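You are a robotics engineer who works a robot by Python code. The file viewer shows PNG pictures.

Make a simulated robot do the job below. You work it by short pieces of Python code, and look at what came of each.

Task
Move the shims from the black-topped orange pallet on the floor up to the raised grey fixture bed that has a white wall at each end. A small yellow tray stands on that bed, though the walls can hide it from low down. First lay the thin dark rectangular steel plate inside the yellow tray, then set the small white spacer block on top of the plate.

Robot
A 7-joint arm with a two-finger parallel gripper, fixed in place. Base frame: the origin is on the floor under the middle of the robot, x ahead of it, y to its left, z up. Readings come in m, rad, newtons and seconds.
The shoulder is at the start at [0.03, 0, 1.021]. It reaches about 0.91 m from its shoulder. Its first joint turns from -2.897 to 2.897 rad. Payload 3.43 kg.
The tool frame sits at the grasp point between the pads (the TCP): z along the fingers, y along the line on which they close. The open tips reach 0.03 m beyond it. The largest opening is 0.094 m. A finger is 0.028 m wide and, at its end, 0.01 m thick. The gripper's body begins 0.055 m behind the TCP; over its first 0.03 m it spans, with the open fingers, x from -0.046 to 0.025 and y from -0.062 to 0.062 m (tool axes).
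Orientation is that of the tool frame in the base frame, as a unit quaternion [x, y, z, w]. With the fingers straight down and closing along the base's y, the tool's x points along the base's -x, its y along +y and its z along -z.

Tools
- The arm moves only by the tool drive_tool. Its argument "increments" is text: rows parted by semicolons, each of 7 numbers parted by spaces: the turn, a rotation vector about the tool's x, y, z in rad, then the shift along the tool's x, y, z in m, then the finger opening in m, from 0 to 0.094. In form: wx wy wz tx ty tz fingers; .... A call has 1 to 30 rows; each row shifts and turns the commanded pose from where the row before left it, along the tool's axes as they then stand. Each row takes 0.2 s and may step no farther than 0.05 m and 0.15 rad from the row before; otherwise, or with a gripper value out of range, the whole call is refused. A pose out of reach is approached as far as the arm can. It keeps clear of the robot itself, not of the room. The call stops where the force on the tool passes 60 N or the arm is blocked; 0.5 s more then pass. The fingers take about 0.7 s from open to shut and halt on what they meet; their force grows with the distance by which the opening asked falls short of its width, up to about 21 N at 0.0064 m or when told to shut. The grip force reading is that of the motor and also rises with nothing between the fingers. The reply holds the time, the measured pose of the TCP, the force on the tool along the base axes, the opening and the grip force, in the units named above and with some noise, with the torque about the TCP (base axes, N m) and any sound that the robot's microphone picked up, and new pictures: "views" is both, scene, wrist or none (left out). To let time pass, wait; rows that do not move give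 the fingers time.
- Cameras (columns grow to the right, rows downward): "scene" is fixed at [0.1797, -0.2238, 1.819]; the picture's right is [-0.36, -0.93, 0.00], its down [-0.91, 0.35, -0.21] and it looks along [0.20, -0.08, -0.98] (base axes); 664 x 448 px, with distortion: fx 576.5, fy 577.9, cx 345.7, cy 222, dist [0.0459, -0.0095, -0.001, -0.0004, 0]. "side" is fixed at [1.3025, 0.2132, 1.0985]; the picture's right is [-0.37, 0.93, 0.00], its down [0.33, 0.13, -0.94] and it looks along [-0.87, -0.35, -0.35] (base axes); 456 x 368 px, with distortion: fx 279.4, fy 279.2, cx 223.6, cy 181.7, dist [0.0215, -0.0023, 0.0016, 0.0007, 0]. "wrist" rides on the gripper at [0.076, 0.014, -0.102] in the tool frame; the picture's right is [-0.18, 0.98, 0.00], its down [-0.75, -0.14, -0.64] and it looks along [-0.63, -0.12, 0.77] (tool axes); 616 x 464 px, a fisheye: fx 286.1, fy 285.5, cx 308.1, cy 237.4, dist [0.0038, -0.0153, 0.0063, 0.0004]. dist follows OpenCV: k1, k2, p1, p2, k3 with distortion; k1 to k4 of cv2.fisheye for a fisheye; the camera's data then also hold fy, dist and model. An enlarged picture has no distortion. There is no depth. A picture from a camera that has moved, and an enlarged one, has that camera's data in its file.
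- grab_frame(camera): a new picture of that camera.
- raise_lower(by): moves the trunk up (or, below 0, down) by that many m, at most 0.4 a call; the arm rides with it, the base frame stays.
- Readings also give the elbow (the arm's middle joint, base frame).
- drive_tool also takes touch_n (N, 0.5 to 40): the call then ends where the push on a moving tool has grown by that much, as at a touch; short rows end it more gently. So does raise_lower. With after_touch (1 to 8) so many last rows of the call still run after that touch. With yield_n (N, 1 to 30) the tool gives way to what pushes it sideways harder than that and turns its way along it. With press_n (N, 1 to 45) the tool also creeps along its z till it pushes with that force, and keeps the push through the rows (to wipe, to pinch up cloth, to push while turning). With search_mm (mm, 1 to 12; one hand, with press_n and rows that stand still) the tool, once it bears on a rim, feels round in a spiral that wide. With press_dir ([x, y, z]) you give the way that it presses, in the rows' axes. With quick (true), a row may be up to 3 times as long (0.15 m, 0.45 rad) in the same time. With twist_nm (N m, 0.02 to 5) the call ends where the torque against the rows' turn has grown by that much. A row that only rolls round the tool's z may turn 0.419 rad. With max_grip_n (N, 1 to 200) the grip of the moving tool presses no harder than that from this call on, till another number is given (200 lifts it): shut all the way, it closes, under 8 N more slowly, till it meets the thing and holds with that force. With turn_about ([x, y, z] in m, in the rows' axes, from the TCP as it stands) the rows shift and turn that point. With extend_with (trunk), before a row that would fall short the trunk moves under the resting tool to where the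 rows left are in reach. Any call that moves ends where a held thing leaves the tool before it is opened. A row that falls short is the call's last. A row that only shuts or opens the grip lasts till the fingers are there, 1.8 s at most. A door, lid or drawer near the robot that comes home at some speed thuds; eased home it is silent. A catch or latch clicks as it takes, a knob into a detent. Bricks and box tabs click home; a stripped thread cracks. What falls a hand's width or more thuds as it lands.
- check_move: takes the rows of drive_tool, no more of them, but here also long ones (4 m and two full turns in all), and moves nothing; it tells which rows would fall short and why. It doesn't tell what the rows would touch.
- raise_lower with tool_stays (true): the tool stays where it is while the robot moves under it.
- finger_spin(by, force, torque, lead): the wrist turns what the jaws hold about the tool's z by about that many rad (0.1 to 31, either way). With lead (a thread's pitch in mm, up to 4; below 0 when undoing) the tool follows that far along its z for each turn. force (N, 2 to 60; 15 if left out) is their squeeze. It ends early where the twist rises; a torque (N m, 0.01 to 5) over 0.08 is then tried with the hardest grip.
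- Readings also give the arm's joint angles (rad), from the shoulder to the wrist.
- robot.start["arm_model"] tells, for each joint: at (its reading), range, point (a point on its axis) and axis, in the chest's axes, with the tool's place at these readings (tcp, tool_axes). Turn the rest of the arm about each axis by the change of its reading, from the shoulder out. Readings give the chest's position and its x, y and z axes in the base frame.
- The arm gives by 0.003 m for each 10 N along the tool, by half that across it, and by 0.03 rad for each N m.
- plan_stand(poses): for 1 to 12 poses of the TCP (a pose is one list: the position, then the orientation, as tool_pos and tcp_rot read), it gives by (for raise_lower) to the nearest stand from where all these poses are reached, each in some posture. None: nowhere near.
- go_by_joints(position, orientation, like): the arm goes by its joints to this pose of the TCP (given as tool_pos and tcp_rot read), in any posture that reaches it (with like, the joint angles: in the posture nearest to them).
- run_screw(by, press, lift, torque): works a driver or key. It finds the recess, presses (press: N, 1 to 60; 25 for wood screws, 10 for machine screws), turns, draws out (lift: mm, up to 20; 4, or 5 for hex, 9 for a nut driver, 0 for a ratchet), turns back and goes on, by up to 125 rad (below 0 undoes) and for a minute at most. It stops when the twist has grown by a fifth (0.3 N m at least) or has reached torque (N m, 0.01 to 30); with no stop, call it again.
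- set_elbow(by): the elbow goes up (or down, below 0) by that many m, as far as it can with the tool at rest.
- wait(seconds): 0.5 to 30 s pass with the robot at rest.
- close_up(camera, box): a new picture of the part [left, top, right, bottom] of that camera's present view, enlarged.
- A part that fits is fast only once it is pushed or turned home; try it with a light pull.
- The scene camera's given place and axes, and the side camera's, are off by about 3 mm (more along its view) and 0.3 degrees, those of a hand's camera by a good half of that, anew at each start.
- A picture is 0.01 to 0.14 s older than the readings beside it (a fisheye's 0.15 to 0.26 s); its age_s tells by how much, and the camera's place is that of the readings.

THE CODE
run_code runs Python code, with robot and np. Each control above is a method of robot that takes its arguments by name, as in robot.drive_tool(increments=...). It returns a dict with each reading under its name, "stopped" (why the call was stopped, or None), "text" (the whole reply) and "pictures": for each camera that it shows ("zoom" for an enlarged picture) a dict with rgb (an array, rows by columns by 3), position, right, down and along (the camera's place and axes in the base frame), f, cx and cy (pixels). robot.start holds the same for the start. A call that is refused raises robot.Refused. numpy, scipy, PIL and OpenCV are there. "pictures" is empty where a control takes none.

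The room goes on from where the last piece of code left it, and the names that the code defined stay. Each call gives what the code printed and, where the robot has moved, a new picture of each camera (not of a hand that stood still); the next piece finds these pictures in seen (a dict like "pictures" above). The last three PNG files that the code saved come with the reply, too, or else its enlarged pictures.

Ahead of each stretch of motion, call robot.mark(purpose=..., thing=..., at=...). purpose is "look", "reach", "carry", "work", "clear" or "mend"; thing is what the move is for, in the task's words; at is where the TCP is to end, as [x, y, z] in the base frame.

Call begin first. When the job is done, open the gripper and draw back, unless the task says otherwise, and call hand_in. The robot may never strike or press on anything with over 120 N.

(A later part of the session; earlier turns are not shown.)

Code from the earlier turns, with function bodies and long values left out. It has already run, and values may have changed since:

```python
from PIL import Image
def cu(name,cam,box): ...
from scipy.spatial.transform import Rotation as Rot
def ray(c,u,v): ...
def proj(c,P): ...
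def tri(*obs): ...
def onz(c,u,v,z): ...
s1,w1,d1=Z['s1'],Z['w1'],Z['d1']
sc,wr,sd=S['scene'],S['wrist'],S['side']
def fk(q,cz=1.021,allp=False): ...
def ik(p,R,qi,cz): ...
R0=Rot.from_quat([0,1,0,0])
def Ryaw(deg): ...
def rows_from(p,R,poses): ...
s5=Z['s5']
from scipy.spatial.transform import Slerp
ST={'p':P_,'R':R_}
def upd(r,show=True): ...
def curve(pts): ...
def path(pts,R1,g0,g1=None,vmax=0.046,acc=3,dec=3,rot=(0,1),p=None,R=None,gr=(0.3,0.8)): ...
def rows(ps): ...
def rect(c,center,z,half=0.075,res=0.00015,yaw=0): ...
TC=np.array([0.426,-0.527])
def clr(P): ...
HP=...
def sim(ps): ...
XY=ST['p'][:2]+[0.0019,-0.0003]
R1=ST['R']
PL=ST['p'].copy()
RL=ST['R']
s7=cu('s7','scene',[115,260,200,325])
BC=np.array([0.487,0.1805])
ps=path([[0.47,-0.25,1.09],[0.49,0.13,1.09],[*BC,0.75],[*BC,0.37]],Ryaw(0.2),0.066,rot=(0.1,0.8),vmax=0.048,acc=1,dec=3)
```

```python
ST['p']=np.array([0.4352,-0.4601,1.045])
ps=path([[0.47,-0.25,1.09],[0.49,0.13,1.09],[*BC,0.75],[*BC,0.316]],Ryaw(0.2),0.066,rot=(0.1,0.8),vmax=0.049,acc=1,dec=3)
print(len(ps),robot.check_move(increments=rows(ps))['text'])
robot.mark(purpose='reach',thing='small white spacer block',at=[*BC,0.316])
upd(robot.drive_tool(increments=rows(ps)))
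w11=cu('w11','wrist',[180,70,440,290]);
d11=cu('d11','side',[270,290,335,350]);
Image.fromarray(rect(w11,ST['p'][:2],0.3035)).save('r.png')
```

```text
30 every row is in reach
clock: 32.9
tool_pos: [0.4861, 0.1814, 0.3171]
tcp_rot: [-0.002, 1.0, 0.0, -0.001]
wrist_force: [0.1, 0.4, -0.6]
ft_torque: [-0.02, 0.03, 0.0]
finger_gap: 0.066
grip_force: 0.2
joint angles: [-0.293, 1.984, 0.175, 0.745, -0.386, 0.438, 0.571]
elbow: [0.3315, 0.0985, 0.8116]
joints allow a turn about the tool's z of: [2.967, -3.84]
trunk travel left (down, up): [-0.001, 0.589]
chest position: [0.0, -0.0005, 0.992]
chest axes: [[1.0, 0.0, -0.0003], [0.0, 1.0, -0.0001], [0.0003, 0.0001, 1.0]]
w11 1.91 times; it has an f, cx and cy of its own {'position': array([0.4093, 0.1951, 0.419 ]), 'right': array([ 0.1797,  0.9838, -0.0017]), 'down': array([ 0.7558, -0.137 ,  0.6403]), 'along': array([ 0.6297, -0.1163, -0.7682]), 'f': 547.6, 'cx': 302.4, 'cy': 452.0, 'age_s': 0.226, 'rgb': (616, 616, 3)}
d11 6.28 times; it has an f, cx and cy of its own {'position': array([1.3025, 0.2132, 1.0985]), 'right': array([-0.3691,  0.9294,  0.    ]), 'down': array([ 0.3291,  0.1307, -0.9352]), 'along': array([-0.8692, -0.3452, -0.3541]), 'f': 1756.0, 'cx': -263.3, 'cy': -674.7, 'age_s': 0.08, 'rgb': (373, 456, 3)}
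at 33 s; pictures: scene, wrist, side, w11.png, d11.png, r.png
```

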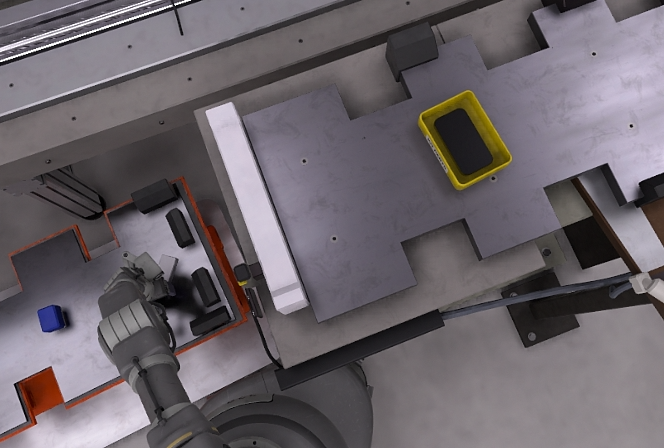

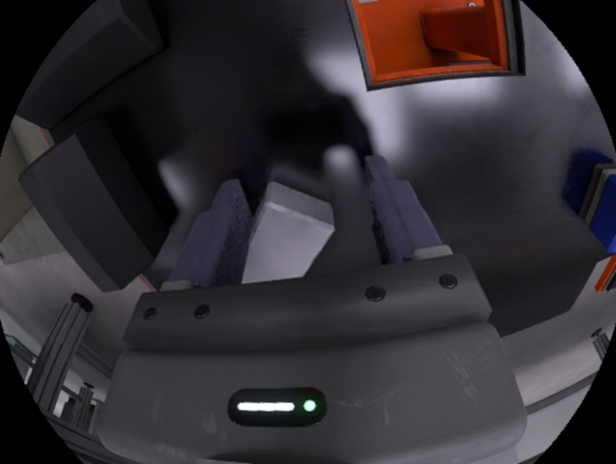

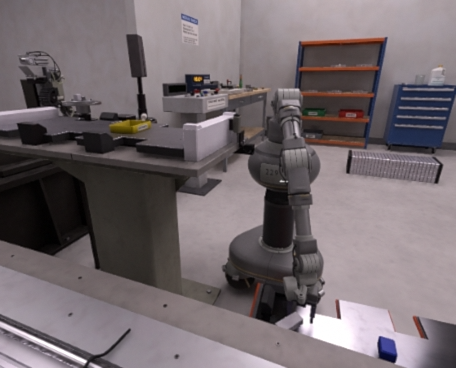

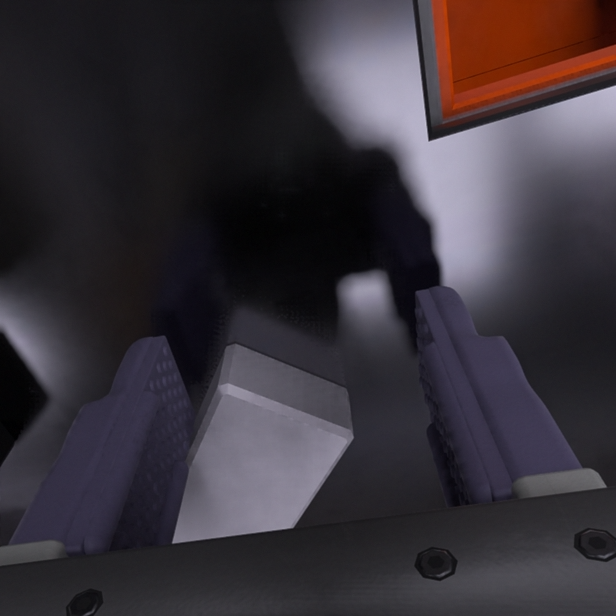

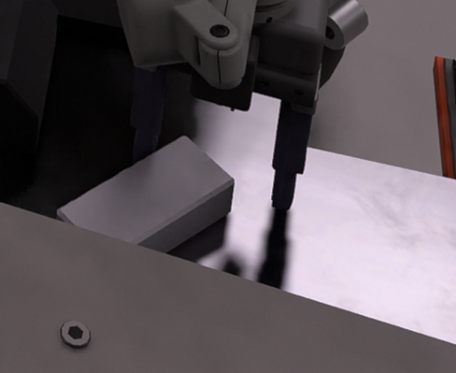

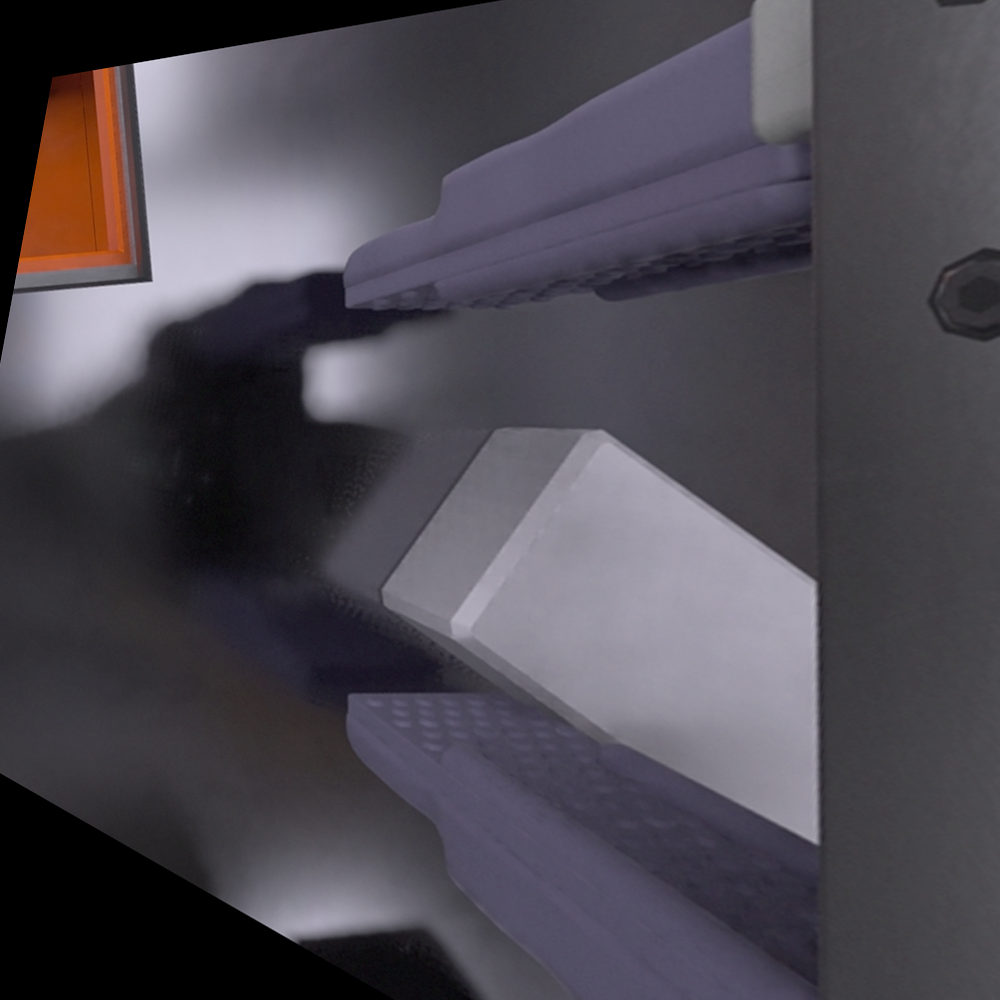

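```python
s8=cu('s8','scene',[115,225,225,310]);
def r2w(u,v,c,res=0.00015): return np.array([c[0]+(u-500)*res,c[1]-(v-500)*res,0.3035])
cam=np.array(w11['position'])
for z in (0.3035,0.3005):
    A,B,C_=[cam+(r2w(u,v,ST['p'])-cam)*(cam[2]-z)/(cam[2]-0.3035) for u,v in [(468,634),(610,441),(815,590)]]
    a=(C_-B)/np.linalg.norm(C_-B);print(z,np.linalg.norm(A-B),np.degrees(np.arctan2(a[1],a[0])),(A+B)/2+0.0485*a)
print('side new',[onz(d11,*p,0.3035) for p in [(186,137),(233,180),(58,211)]])
print('side old',[onz(d1,*p,0.3035) for p in [(191,58),(261,77),(165,191),(239,213)]])
for p in [(191,270),(205,267),(220,301),(207,307),(166,213),(181,249),(193,241)]: print('black',onz(sc,*p,0.31))
B2=np.array([0.534,0.1475])
def Rt(yaw,tilt): return Rot.from_euler('z',yaw,degrees=True)*Rot.from_euler('y',-tilt,degrees=True)*R0
for tilt in (0,8,12,16):
    R=Rt(-36,tilt)
    print(tilt,R.apply([0,0,1]),ik(np.r_[B2,0.317],R.as_matrix(),np.array(ST['r']['joint angles']),0.991),robot.check_move(increments=rows([(np.r_[B2,0.317],R,0.08)]))['text'])
```

```text
s8 5.29 times; it has an f, cx and cy of its own {'position': array([ 0.1797, -0.2238,  1.819 ]), 'right': array([-0.3552, -0.9348,  0.    ]), 'down': array([-0.9129,  0.3469, -0.215 ]), 'along': array([ 0.201 , -0.0764, -0.9766]), 'f': 3049.4, 'cx': 1255.6, 'cy': -16.2, 'age_s': 0.088, 'rgb': (447, 664, 3)}
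0.3035 0.03594151499311068 -36.010751459398406 [0.5312 0.1473 0.3035]
0.3005 0.036875060837087616 -36.01075145939842 [0.5333 0.1468 0.3005]
side new [array([0.4821, 0.1657, 0.3035]), array([0.5035, 0.1946, 0.3035]), array([0.5605, 0.1081, 0.3035])]
side old [array([0.4396, 0.1643, 0.3035]), array([0.4394, 0.2014, 0.3035]), array([0.5345, 0.1648, 0.3035]), array([0.5344, 0.201 , 0.3035])]
black [0.5141 0.0831 0.31  ]
black [0.5086 0.0466 0.31  ]
black [0.4103 0.0374 0.31  ]
black [0.4076 0.0734 0.31  ]
black [0.684  0.0991 0.31  ]
black [0.5766 0.0909 0.31  ]
black [0.5859 0.055  0.31  ]
0 [ 0.  0. -1.] (array([-0.2845,  2.0595,  0.0006,  0.5016, -0.0009,  0.5716,  0.9135]), np.float64(0.006796477098775897)) would fall short: row 1 (row 1: joint 2 at its end (1 is at the shoulder); short by 0.018 m and 0.175 rad; no clear posture reaches the last pose from here; it does with the tool turned by [0.087, -0.524, 0.0] rad about the base axes; with extend_with the robot looks for a place from which the rows are in reach)
8 [ 0.1126 -0.0818 -0.9903] (array([-0.3328,  2.0462, -0.0098,  0.5669, -0.2403,  0.4604,  1.178 ]), np.float64(1.2191104568919904e-06)) every row is in reach
12 [ 0.1682 -0.1222 -0.9781] (array([-0.4007,  2.0297, -0.1187,  0.6285, -0.2081,  0.3902,  1.2762]), np.float64(1.573842554545946e-06)) every row is in reach
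16 [ 0.223  -0.162  -0.9613] (array([-0.4763,  2.0294, -0.2309,  0.6693, -0.1661,  0.3386,  1.3729]), np.float64(2.031715827454405e-06)) every row is in reach
at 33 s; pictures: scene, wrist, side, s8.png
```

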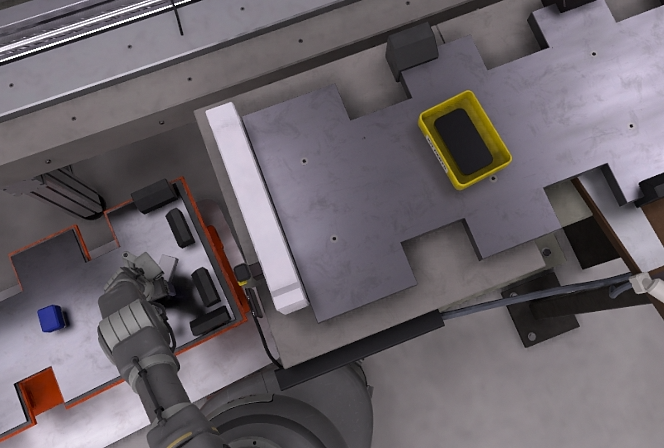

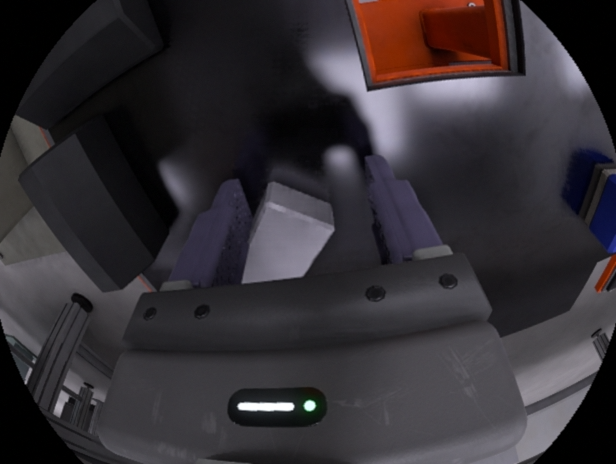

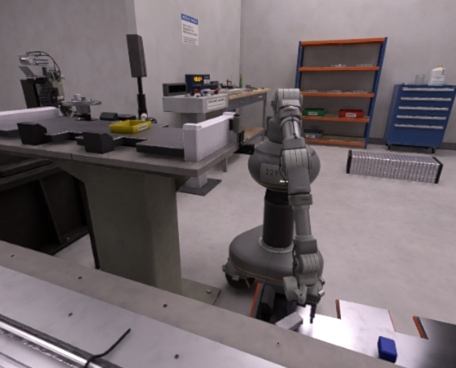

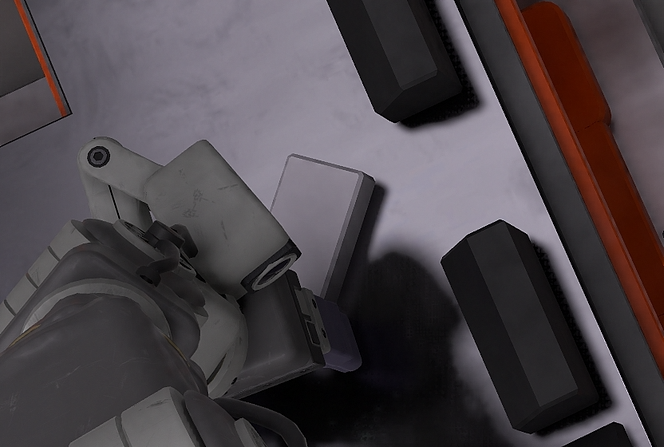

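```python
print([onz(s8,*p,0.3035) for p in [(290,156),(360,175),(441,259)]])
B2=np.array([0.533,0.148]);a=np.array([np.cos(np.radians(-36)),np.sin(np.radians(-36))]);nn=np.array([-a[1],a[0]])
RG2=Rt(-36,12); G2=np.r_[B2-0.0046*a,0.317]
sl=Slerp([0,1],Rot.concatenate([ST['R'],RG2]))
ur=[0.06,0.2,0.38,0.56,0.72,0.85,0.94,1,1,1]; ut=[0,0.02,0.07,0.16,0.3,0.47,0.65,0.82,0.94,1]
ps=[(ST['p']+(G2-ST['p'])*t,sl(r),0.074) for r,t in zip(ur,ut)]
def fclear(p,R,g):
    F=np.array([[x,s*y,z] for x in np.linspace(-.014,.014,5) for s in(-1,1) for y in (g/2,g/2+.01) for z in (0.012,0.03)])
    W=(p+R.apply(F))[:,:2]-B2
    return np.maximum(np.abs(W@a)-0.05,np.abs(W@nn)-0.02).min()
print(fclear(ST['p'],ST['R'],0.066),[round(fclear(p,R,0.066),4) for p,R,g in ps])
sim(ps)
print(robot.check_move(increments=rows(ps))['text'])
```

```text
[array([0.5812, 0.1428, 0.3035]), array([0.5594, 0.1128, 0.3035]), array([0.5046, 0.0876, 0.3035])]
-0.0010943496696072703 [np.float64(-0.0), np.float64(0.0023), np.float64(0.0052), np.float64(0.0079), np.float64(0.0098), np.float64(0.0113), np.float64(0.0123), np.float64(0.0129), np.float64(0.013), np.float64(0.013)]
[0.486 0.181 0.317] [-0.31  1.97  0.15  0.77 -0.37  0.42  0.62] 0.0000 hand 0.457 table arm axis 0.150 table
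[0.487 0.181 0.317] [-0.33  1.96  0.1   0.8  -0.34  0.37  0.73] 0.0000 hand 0.451 table arm axis 0.154 table
[0.489 0.179 0.317] [-0.37  1.95  0.04  0.82 -0.3   0.33  0.87] 0.0000 hand 0.444 table arm axis 0.158 table
[0.493 0.176 0.317] [-0.41  1.95 -0.02  0.82 -0.25  0.3   1.  ] 0.0000 hand 0.437 table arm axis 0.162 table
[0.499 0.172 0.317] [-0.44  1.96 -0.08  0.81 -0.2   0.3   1.11] 0.0000 hand 0.431 table arm axis 0.164 table
[0.506 0.167 0.317] [-0.46  1.97 -0.12  0.79 -0.17  0.3   1.2 ] 0.0000 hand 0.426 table arm axis 0.165 table
[0.514 0.161 0.317] [-0.46  1.98 -0.14  0.75 -0.15  0.32  1.25] 0.0000 hand 0.422 table arm axis 0.164 table
[0.522 0.156 0.317] [-0.45  2.   -0.16  0.71 -0.14  0.34  1.28] 0.0000 hand 0.420 table arm axis 0.163 table
[0.527 0.153 0.317] [-0.44  2.01 -0.16  0.69 -0.14  0.36  1.27] 0.0000 hand 0.418 table arm axis 0.160 table
[0.529 0.151 0.317] [-0.43  2.01 -0.15  0.67 -0.14  0.37  1.26] 0.0000 hand 0.418 table arm axis 0.159 table
every row is in reach
at 33 s; pictures: scene, wrist, side
```

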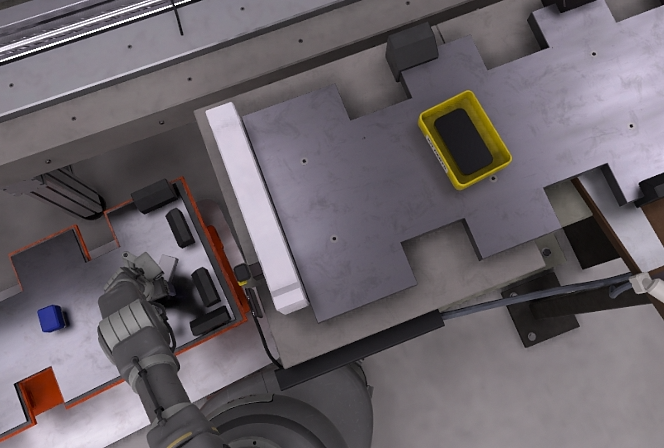

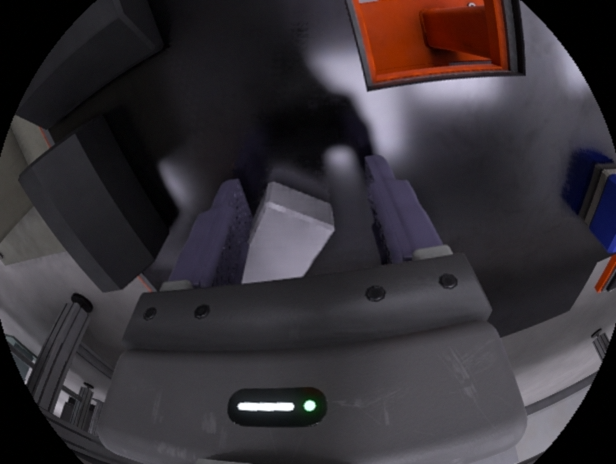

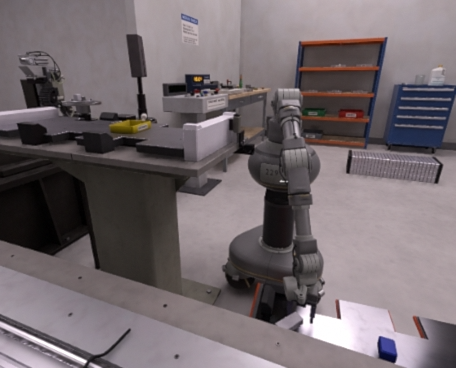

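```python
robot.mark(purpose='mend',thing='small white spacer block',at=[float(x) for x in G2])
upd(robot.drive_tool(increments=rows(ps)))
w12=cu('w12','wrist',[180,70,440,290]);
d12=cu('d12','side',[262,290,327,350]);
Image.fromarray(rect(w12,B2,0.301,yaw=-36)).save('r.png')
```

```text
clock: 35.3
tool_pos: [0.5294, 0.149, 0.3154]
tcp_rot: [0.306, 0.946, -0.031, 0.099]
wrist_force: [1.2, 0.0, 0.4]
ft_torque: [0.02, 0.0, 0.0]
finger_gap: 0.0736
grip_force: 0.0
joint angles: [-0.422, 2.026, -0.154, 0.654, -0.138, 0.367, 1.25]
elbow: [0.3173, 0.1225, 0.7986]
joints allow a turn about the tool's z of: [2.094, -4.712]
trunk travel left (down, up): [-0.001, 0.589]
chest position: [0.0, -0.0006, 0.992]
chest axes: [[1.0, 0.0, -0.0003], [0.0, 1.0, 0.0], [0.0003, 0.0, 1.0]]
w12 1.91 times; it has an f, cx and cy of its own {'position': array([0.4593, 0.2164, 0.3998]), 'right': array([0.7221, 0.6907, 0.0399]), 'down': array([ 0.4053, -0.4691,  0.7846]), 'along': array([ 0.5607, -0.5504, -0.6186]), 'f': 547.6, 'cx': 302.4, 'cy': 452.0, 'age_s': 0.221, 'rgb': (616, 616, 3)}
d12 6.29 times; it has an f, cx and cy of its own {'position': array([1.3025, 0.2132, 1.0985]), 'right': array([-0.3691,  0.9294,  0.    ]), 'down': array([ 0.3291,  0.1307, -0.9352]), 'along': array([-0.8692, -0.3452, -0.3541]), 'f': 1758.4, 'cx': -214.1, 'cy': -676.2, 'age_s': 0.108, 'rgb': (373, 456, 3)}
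at 35 s; pictures: scene, wrist, side, w12.png, d12.png, r.png
```

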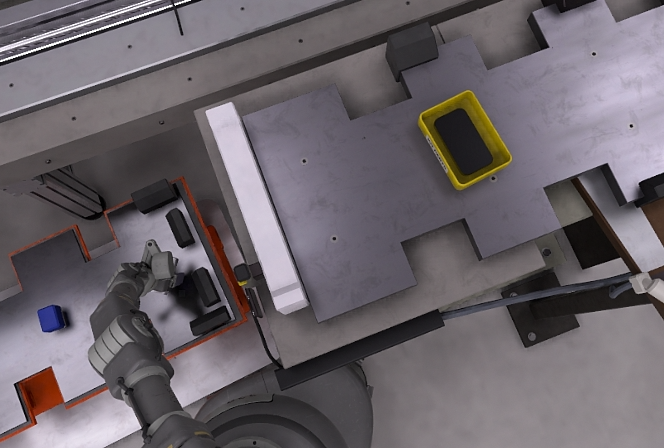

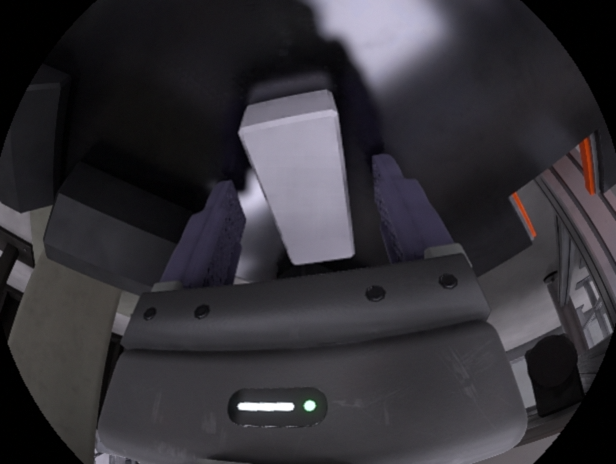

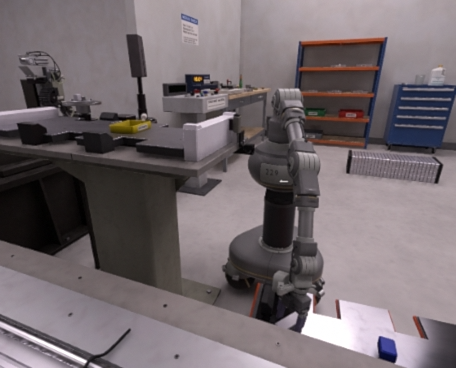

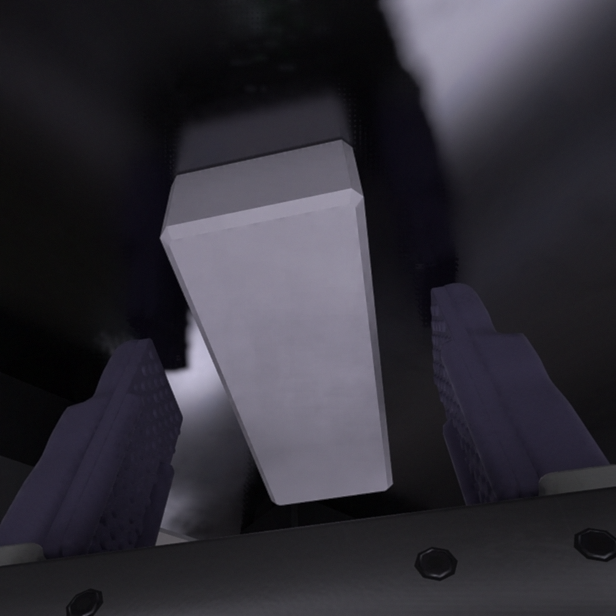

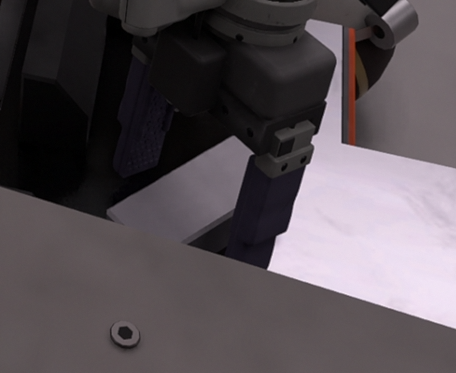

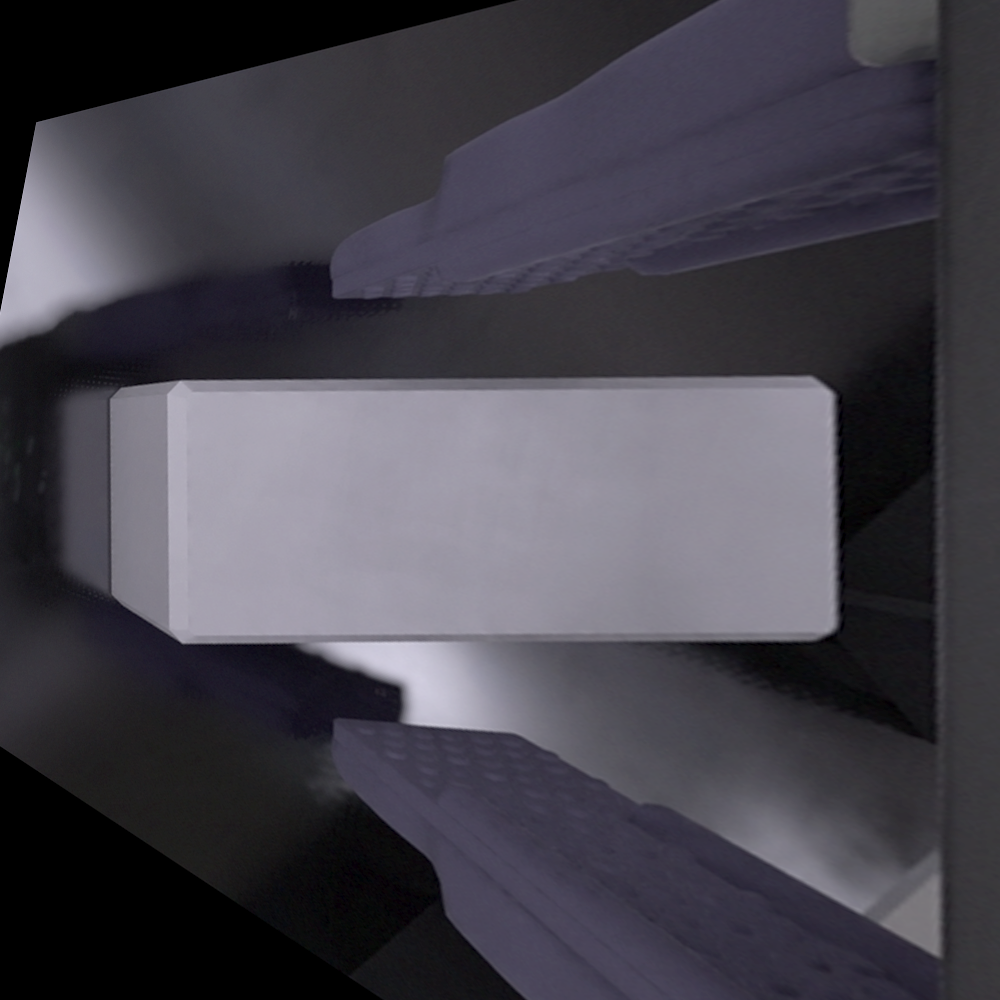

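```python
robot.mark(purpose='reach',thing='small white spacer block',at=[float(x) for x in ST['p']])
r=upd(robot.drive_tool(increments='0 0 0 0 0 0 0'))
GP=ST['p'].copy();GR=ST['R']
if 0.035<r['finger_gap']<0.043:
    robot.mark(purpose='carry',thing='small white spacer block',at=[0.4195,-0.5267,0.949])
    ps=path([GP+[0,0,0.08],[0.515,0.158,0.50]],RG2,0,vmax=0.042,acc=4,dec=1)
    print(len(ps),robot.check_move(increments=rows(ps))['text'])
    upd(robot.drive_tool(increments=rows(ps)))
    w13=cu('w13','wrist',[180,70,440,290]);
    d13=cu('d13','side',[255,235,345,345]);
```

```text
clock: 36.4
tool_pos: [0.5298, 0.1492, 0.3153]
tcp_rot: [0.306, 0.946, -0.031, 0.1]
wrist_force: [-1.5, -0.9, 1.5]
mean force: [-0.12, -0.19, 0.6]
ft_torque: [0.01, -0.02, 0.02]
finger_gap: 0.0395
grip_force: 20.9
joint angles: [-0.422, 2.023, -0.154, 0.658, -0.138, 0.365, 1.25]
elbow: [0.3173, 0.1225, 0.7986]
joints allow a turn about the tool's z of: [2.094, -4.712]
trunk travel left (down, up): [-0.001, 0.589]
chest position: [-0.0001, -0.0005, 0.992]
chest axes: [[1.0, 0.0, -0.0002], [0.0, 1.0, -0.0001], [0.0002, 0.0001, 1.0]]
8 every row is in reach
clock: 38.5
tool_pos: [0.5144, 0.1578, 0.501]
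tcp_rot: [0.31, 0.945, -0.031, 0.097]
wrist_force: [-0.5, 1.3, -1.9]
ft_torque: [-0.01, 0.01, -0.01]
finger_gap: 0.0395
grip_force: 20.5
joint angles: [-0.513, 1.408, -0.171, 1.487, -0.11, 0.161, 1.234]
elbow: [0.3518, 0.1744, 1.0138]
joints allow a turn about the tool's z of: [2.793, -5.061]
trunk travel left (down, up): [-0.001, 0.589]
chest position: [0.0, -0.0005, 0.992]
chest axes: [[1.0, 0.0, -0.0004], [0.0, 1.0, -0.0001], [0.0004, 0.0001, 1.0]]
w13 1.91 times; it has an f, cx and cy of its own {'position': array([0.4457, 0.2266, 0.586 ]), 'right': array([0.7254, 0.6874, 0.0376]), 'down': array([ 0.4056, -0.471 ,  0.7833]), 'along': array([ 0.5562, -0.553 , -0.6205]), 'f': 547.6, 'cx': 302.4, 'cy': 452.0, 'age_s': 0.203, 'rgb': (616, 616, 3)}
d13 3.42 times; it has an f, cx and cy of its own {'position': array([1.3025, 0.2132, 1.0985]), 'right': array([-0.3691,  0.9294,  0.    ]), 'down': array([ 0.3291,  0.1307, -0.9352]), 'along': array([-0.8692, -0.3452, -0.3541]), 'f': 956.6, 'cx': -31.7, 'cy': -181.4, 'age_s': 0.09, 'rgb': (373, 456, 3)}
at 38 s; pictures: scene, wrist, side, w13.png, d13.png
```

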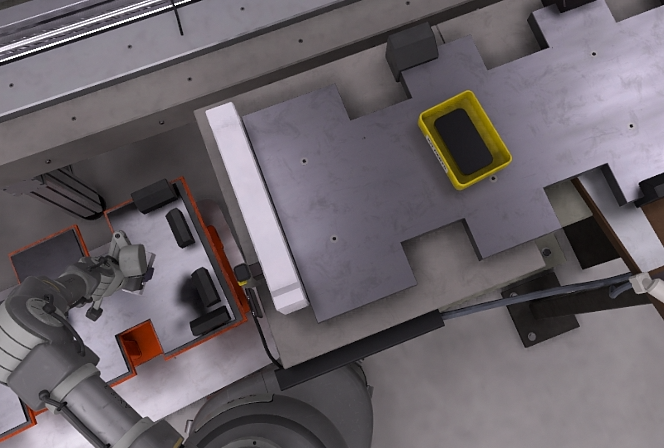

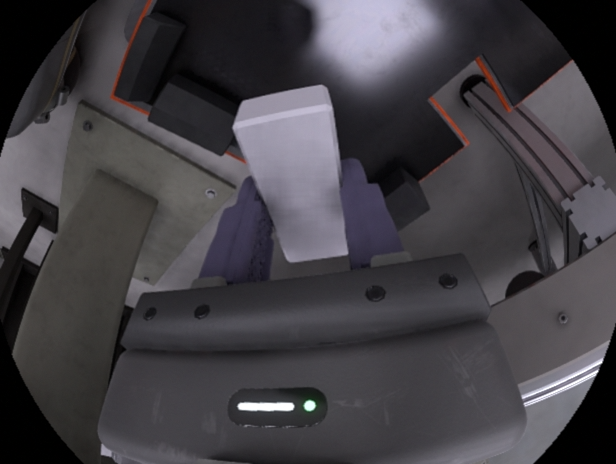

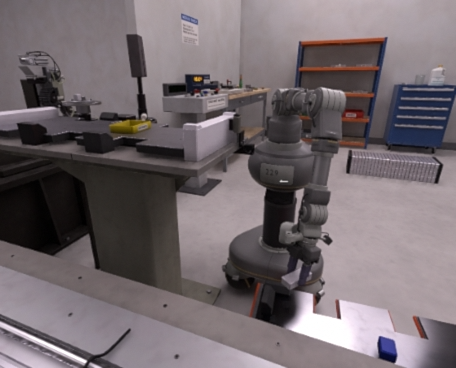

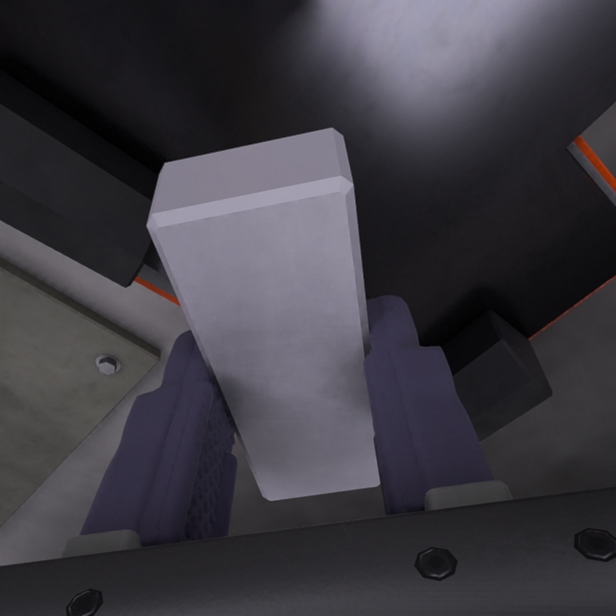

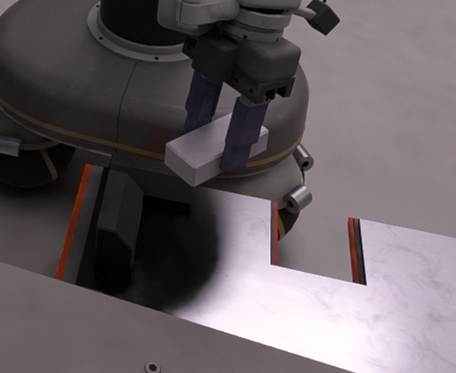

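```python
s9=cu('s9','scene',[415,85,517,195]);
Image.fromarray(np.hstack([rect(s5,TC,0.93,half=0.1,res=0.0003,yaw=6.3),rect(s9,TC,0.93,half=0.1,res=0.0003,yaw=6.3)])).save('r.png')
T2=np.array([0.419,-0.5266]); R2=Rt(6.1,12)
HP=np.vstack([HP,[[x,y,0.037-0.21*x] for x in (-.05,.05) for y in (-.02,.02)]])
ps=path([[0.495,0.17,0.75],[0.49,0.13,1.10],[0.47,-0.25,1.10],[0.424,-0.50,1.05],[*T2,0.993]],R2,0,rot=(0.05,0.9),vmax=0.047,acc=2,dec=4)
print(len(ps));sim(ps)
print(robot.check_move(increments=rows(ps[:30]))['text'])
```

```text
s9 4.09 times; it has an f, cx and cy of its own {'position': array([ 0.1797, -0.2238,  1.819 ]), 'right': array([-0.3552, -0.9348,  0.    ]), 'down': array([-0.9129,  0.3469, -0.215 ]), 'along': array([ 0.201 , -0.0764, -0.9766]), 'f': 2355.9, 'cx': -158.0, 'cy': 556.2, 'age_s': 0.098, 'rgb': (447, 664, 3)}
30
[0.513 0.158 0.513] [-0.51  1.37 -0.17  1.52 -0.11  0.16  1.23] 0.0000 hand 0.249 table arm axis 0.195 table
[0.511 0.16  0.542] [-0.52  1.3  -0.17  1.59 -0.11  0.17  1.23] 0.0000 hand 0.228 table arm axis 0.197 table
[0.508 0.161 0.588] [-0.53  1.18 -0.17  1.69 -0.12  0.19  1.21] 0.0000 hand 0.199 table arm axis 0.198 table
[0.505 0.162 0.633] [-0.53  1.06 -0.17  1.77 -0.14  0.23  1.19] 0.0000 hand 0.176 table arm axis 0.198 table
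[0.502 0.162 0.679] [-0.53  0.94 -0.16  1.83 -0.15  0.27  1.16] 0.0000 hand 0.163 table arm axis 0.198 table
[0.5   0.162 0.725] [-0.52  0.82 -0.15  1.87 -0.17  0.34  1.13] 0.0000 hand 0.161 table arm axis 0.198 table
[0.497 0.161 0.771] [-0.51  0.71 -0.14  1.9  -0.18  0.41  1.09] 0.0000 hand 0.161 table arm axis 0.198 table
[0.495 0.159 0.817] [-0.49  0.61 -0.12  1.91 -0.18  0.5   1.04] 0.0000 hand 0.162 table arm axis 0.198 table
[0.494 0.156 0.863] [-0.47  0.51 -0.1   1.91 -0.18  0.59  0.98] 0.0000 hand 0.173 table arm axis 0.198 table
[0.493 0.152 0.909] [-0.45  0.42 -0.09  1.89 -0.17  0.69  0.91] 0.0000 hand 0.188 table arm axis 0.198 table
[0.492 0.145 0.954] [-0.42  0.34 -0.07  1.85 -0.16  0.8   0.83] 0.0000 hand 0.194 table arm axis 0.198 table
[0.491 0.131 0.998] [-0.39  0.27 -0.07  1.81 -0.14  0.9   0.74] 0.0000 hand 0.197 sensor arm axis 0.198 table
[0.489 0.107 1.037] [-0.34  0.21 -0.08  1.77 -0.11  0.98  0.62] 0.0000 hand 0.185 sensor arm axis 0.198 table
[0.487 0.073 1.067] [-0.29  0.16 -0.1   1.75 -0.08  1.05  0.48] 0.0000 hand 0.158 sensor arm axis 0.198 table
[0.485 0.032 1.087] [-0.22  0.13 -0.13  1.73 -0.05  1.09  0.32] 0.0000 hand 0.131 sensor arm axis 0.198 table
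[ 0.482 -0.013  1.097] [-0.14  0.11 -0.17  1.72 -0.01  1.1   0.15] 0.0000 hand 0.110 sensor arm axis 0.198 table
[ 0.48  -0.059  1.1  ] [-0.07  0.11 -0.22  1.71  0.03  1.11 -0.02] 0.0000 hand 0.099 wall arm axis 0.198 table
[ 0.477 -0.105  1.1  ] [ 0.01  0.13 -0.26  1.69  0.08  1.12 -0.19] 0.0000 hand 0.083 wall arm axis 0.198 table
[ 0.474 -0.151  1.098] [ 0.1   0.16 -0.29  1.66  0.12  1.13 -0.36] 0.0000 hand 0.082 wall arm axis 0.198 table
[ 0.47  -0.196  1.096] [ 0.19  0.21 -0.32  1.61  0.17  1.15 -0.52] 0.0000 hand 0.080 wall arm axis 0.198 table
[ 0.466 -0.242  1.093] [ 0.28  0.26 -0.33  1.55  0.22  1.18 -0.67] 0.0000 hand 0.077 wall arm axis 0.198 table
[ 0.46  -0.288  1.089] [ 0.38  0.33 -0.34  1.48  0.27  1.21 -0.81] 0.0000 hand 0.090 wall arm axis 0.198 table
[ 0.454 -0.333  1.082] [ 0.48  0.4  -0.34  1.39  0.31  1.25 -0.93] 0.0000 hand 0.120 wall arm axis 0.198 table
[ 0.447 -0.377  1.075] [ 0.57  0.48 -0.34  1.29  0.34  1.29 -1.03] 0.0000 hand 0.109 tray arm axis 0.198 table
[ 0.438 -0.421  1.064] [ 0.67  0.57 -0.33  1.17  0.37  1.33 -1.11] 0.0000 hand 0.089 tray arm axis 0.198 table
[ 0.431 -0.464  1.048] [ 0.75  0.67 -0.32  1.05  0.4   1.36 -1.17] 0.0000 hand 0.073 tray arm axis 0.198 table
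[ 0.425 -0.495  1.03 ] [ 0.81  0.76 -0.32  0.95  0.41  1.38 -1.2 ] 0.0000 hand 0.055 tray arm axis 0.197 table
[ 0.421 -0.514  1.012] [ 0.84  0.81 -0.31  0.9   0.42  1.38 -1.22] 0.0000 hand 0.038 tray arm axis 0.197 table
[ 0.42  -0.523  0.999] [ 0.86  0.85 -0.31  0.88  0.43  1.37 -1.23] 0.0000 hand 0.024 tray arm axis 0.192 wall
[ 0.419 -0.527  0.993] [ 0.86  0.86 -0.31  0.87  0.43  1.37 -1.24] 0.0000 hand 0.018 tray arm axis 0.190 wall
every row is in reach
at 38 s; pictures: scene, wrist, side, s9.png, r.png
```

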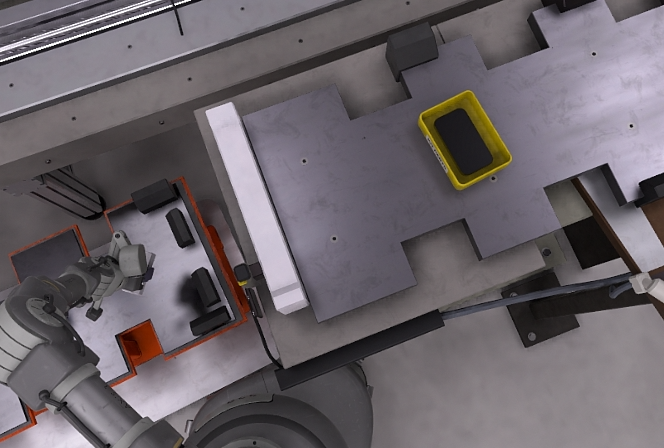

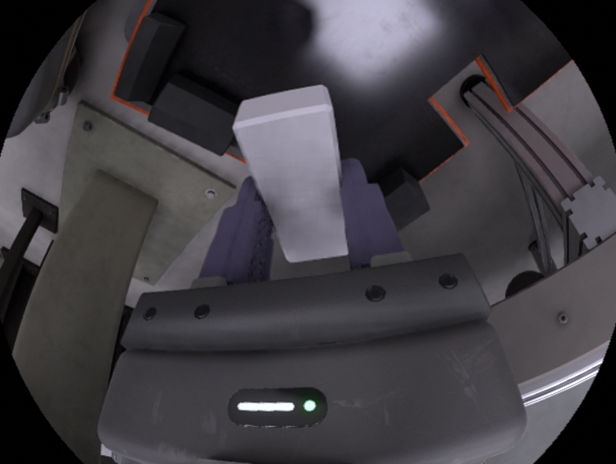

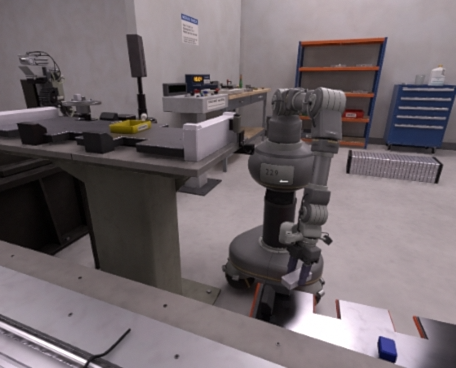

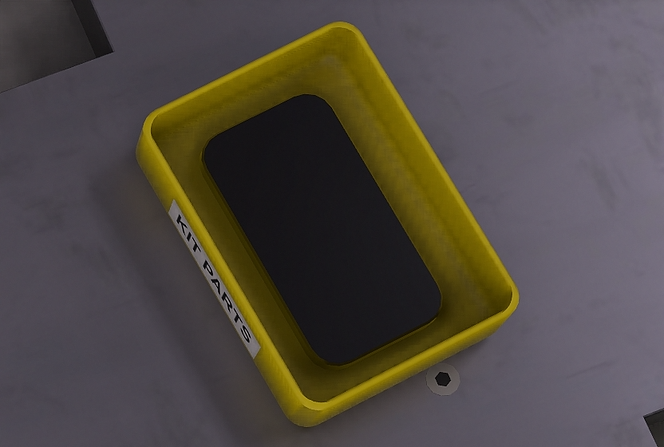

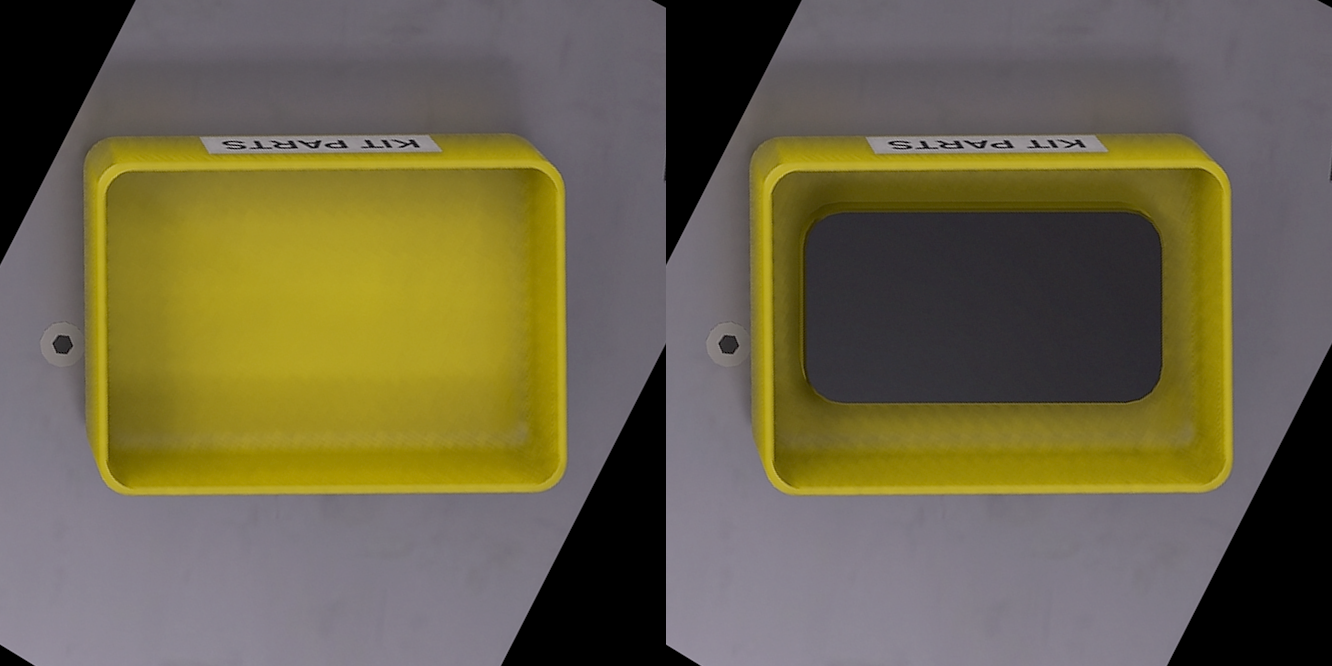

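```python
upd(robot.drive_tool(increments=rows(ps)))
w14=cu('w14','wrist',[170,40,450,300]);
d14=cu('d14','side',[90,85,175,150]);
zb=ST['p'][2]-0.0143
Image.fromarray(np.hstack([rect(w14,TC,0.909,half=0.1,res=0.0003,yaw=6.3),rect(w14,TC,zb,half=0.1,res=0.0003,yaw=6.3)])).save('r.png')
print((ST['R']*GR.inv()).apply([0,0,1]))
```

```text
clock: 45.3
tool_pos: [0.4211, -0.5229, 0.9968]
tcp_rot: [-0.052, 0.993, 0.003, 0.104]
wrist_force: [0.1, 0.1, -1.3]
ft_torque: [0.05, -0.01, 0.01]
finger_gap: 0.0395
grip_force: 20.6
joint angles: [0.864, 0.838, -0.284, 0.899, 0.41, 1.351, -1.229]
elbow: [0.2151, -0.2324, 1.2106]
joints allow a turn about the tool's z of: [4.363, -1.92]
trunk travel left (down, up): [-0.001, 0.589]
chest position: [0.0, -0.0009, 0.9919]
chest axes: [[1.0, 0.0, -0.0003], [0.0, 1.0, 0.0003], [0.0003, -0.0003, 1.0]]
w14 1.64 times; it has an f, cx and cy of its own {'position': array([ 0.3223, -0.5188,  1.0805]), 'right': array([0.0743, 0.9967, 0.0324]), 'down': array([ 0.6157, -0.0714,  0.7848]), 'along': array([ 0.7845, -0.0384, -0.6189]), 'f': 469.0, 'cx': 302.7, 'cy': 469.0, 'age_s': 0.219, 'rgb': (616, 616, 3)}
d14 5.40 times; it has an f, cx and cy of its own {'position': array([1.3025, 0.2132, 1.0985]), 'right': array([-0.3691,  0.9294,  0.    ]), 'down': array([ 0.3291,  0.1307, -0.9352]), 'along': array([-0.8692, -0.3452, -0.3541]), 'f': 1507.4, 'cx': 717.9, 'cy': 532.2, 'age_s': 0.106, 'rgb': (373, 456, 3)}
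[0.0006 0.0075 1.    ]
at 45 s; pictures: scene, wrist, side, w14.png, d14.png, r.png
```

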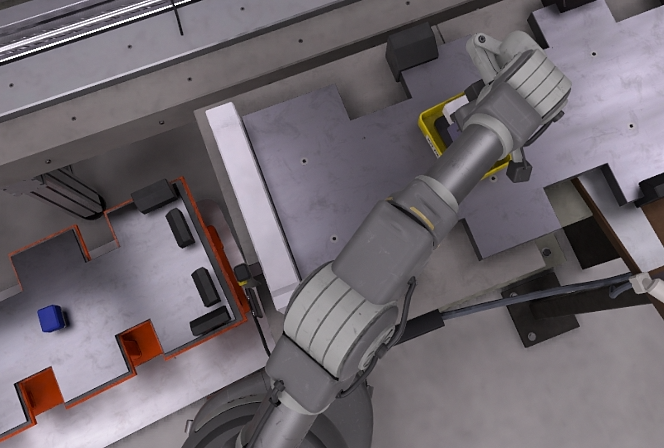

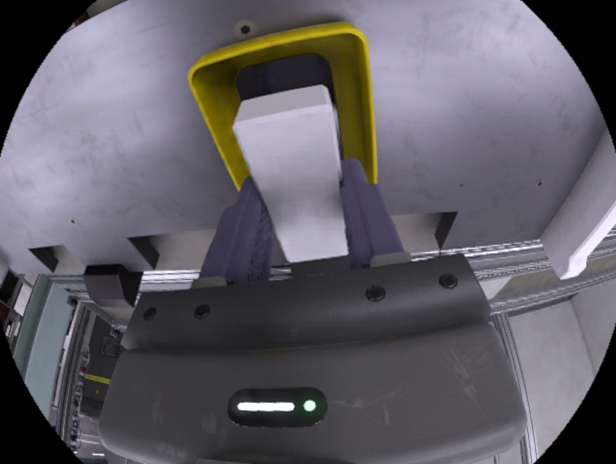

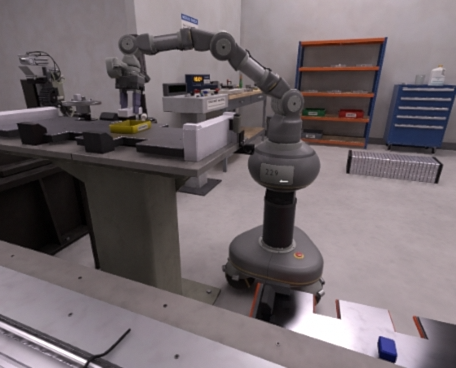

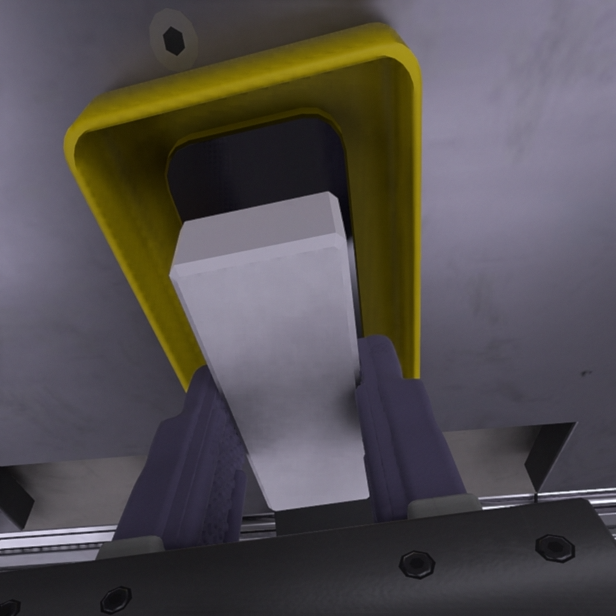

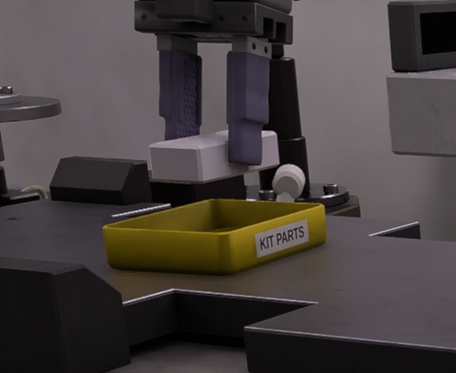

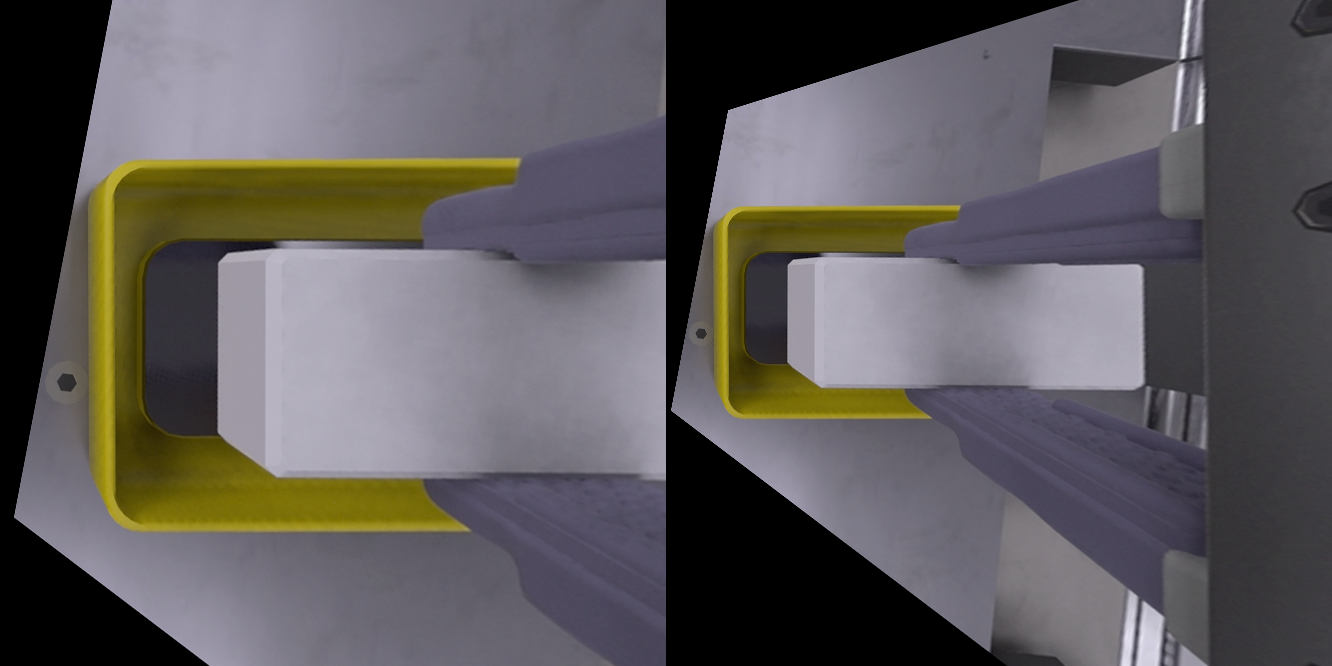

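```python
XY=ST['p'][:2]+[0.0022,-0.004]; R1=Rot.from_rotvec([0.006,0,0.008])*ST['R']
robot.mark(purpose='carry',thing='small white spacer block',at=[*XY,0.949])
ps=[(np.r_[(ST['p'][:2]+XY)/2,0.988],R1,0)]+[(np.r_[XY,z],R1,0) for z in np.r_[0.978,0.966,0.957,0.954,0.952,np.arange(0.951,0.9415,-0.001)]]
upd(robot.drive_tool(increments=rows(ps),touch_n=2.5))
w15=cu('w15','wrist',[150,40,470,300]);
d15=cu('d15','side',[95,95,165,145]);
Image.fromarray(rect(w15,TC,0.909,half=0.1,res=0.00025,yaw=6.3)).save('r.png')
```

```text
clock: 48.8
tool_pos: [0.4225, -0.5265, 0.9498]
tcp_rot: [-0.058, 0.993, 0.005, 0.105]
wrist_force: [0.2, 0.0, -1.5]
ft_torque: [0.04, 0.0, 0.01]
finger_gap: 0.0395
grip_force: 21.3
joint angles: [0.866, 0.878, -0.269, 0.963, 0.417, 1.251, -1.265]
elbow: [0.217, -0.2364, 1.1979]
joints allow a turn about the tool's z of: [4.538, -1.92]
trunk travel left (down, up): [-0.001, 0.589]
chest position: [-0.0001, -0.0009, 0.9919]
chest axes: [[1.0, 0.0, -0.0002], [0.0, 1.0, 0.0003], [0.0002, -0.0003, 1.0]]
stopped in row 11: the force on the tool changed by as much as was asked; the commanded pose now lies on the row's line, as far along as the tool got
w15 1.38 times; it has an f, cx and cy of its own {'position': array([ 0.3254, -0.5256,  1.0331]), 'right': array([0.0661, 0.9972, 0.0345]), 'down': array([ 0.6148, -0.0678,  0.7858]), 'along': array([ 0.7859, -0.0307, -0.6176]), 'f': 394.9, 'cx': 303.0, 'cy': 449.5, 'age_s': 0.206, 'rgb': (616, 616, 3)}
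d15 6.55 times; it has an f, cx and cy of its own {'position': array([1.3025, 0.2132, 1.0985]), 'right': array([-0.3691,  0.9294,  0.    ]), 'down': array([ 0.3291,  0.1307, -0.9352]), 'along': array([-0.8692, -0.3452, -0.3541]), 'f': 1831.0, 'cx': 839.6, 'cy': 590.5, 'age_s': 0.093, 'rgb': (373, 456, 3)}
at 49 s; pictures: scene, wrist, side, w15.png, d15.png, r.png
```

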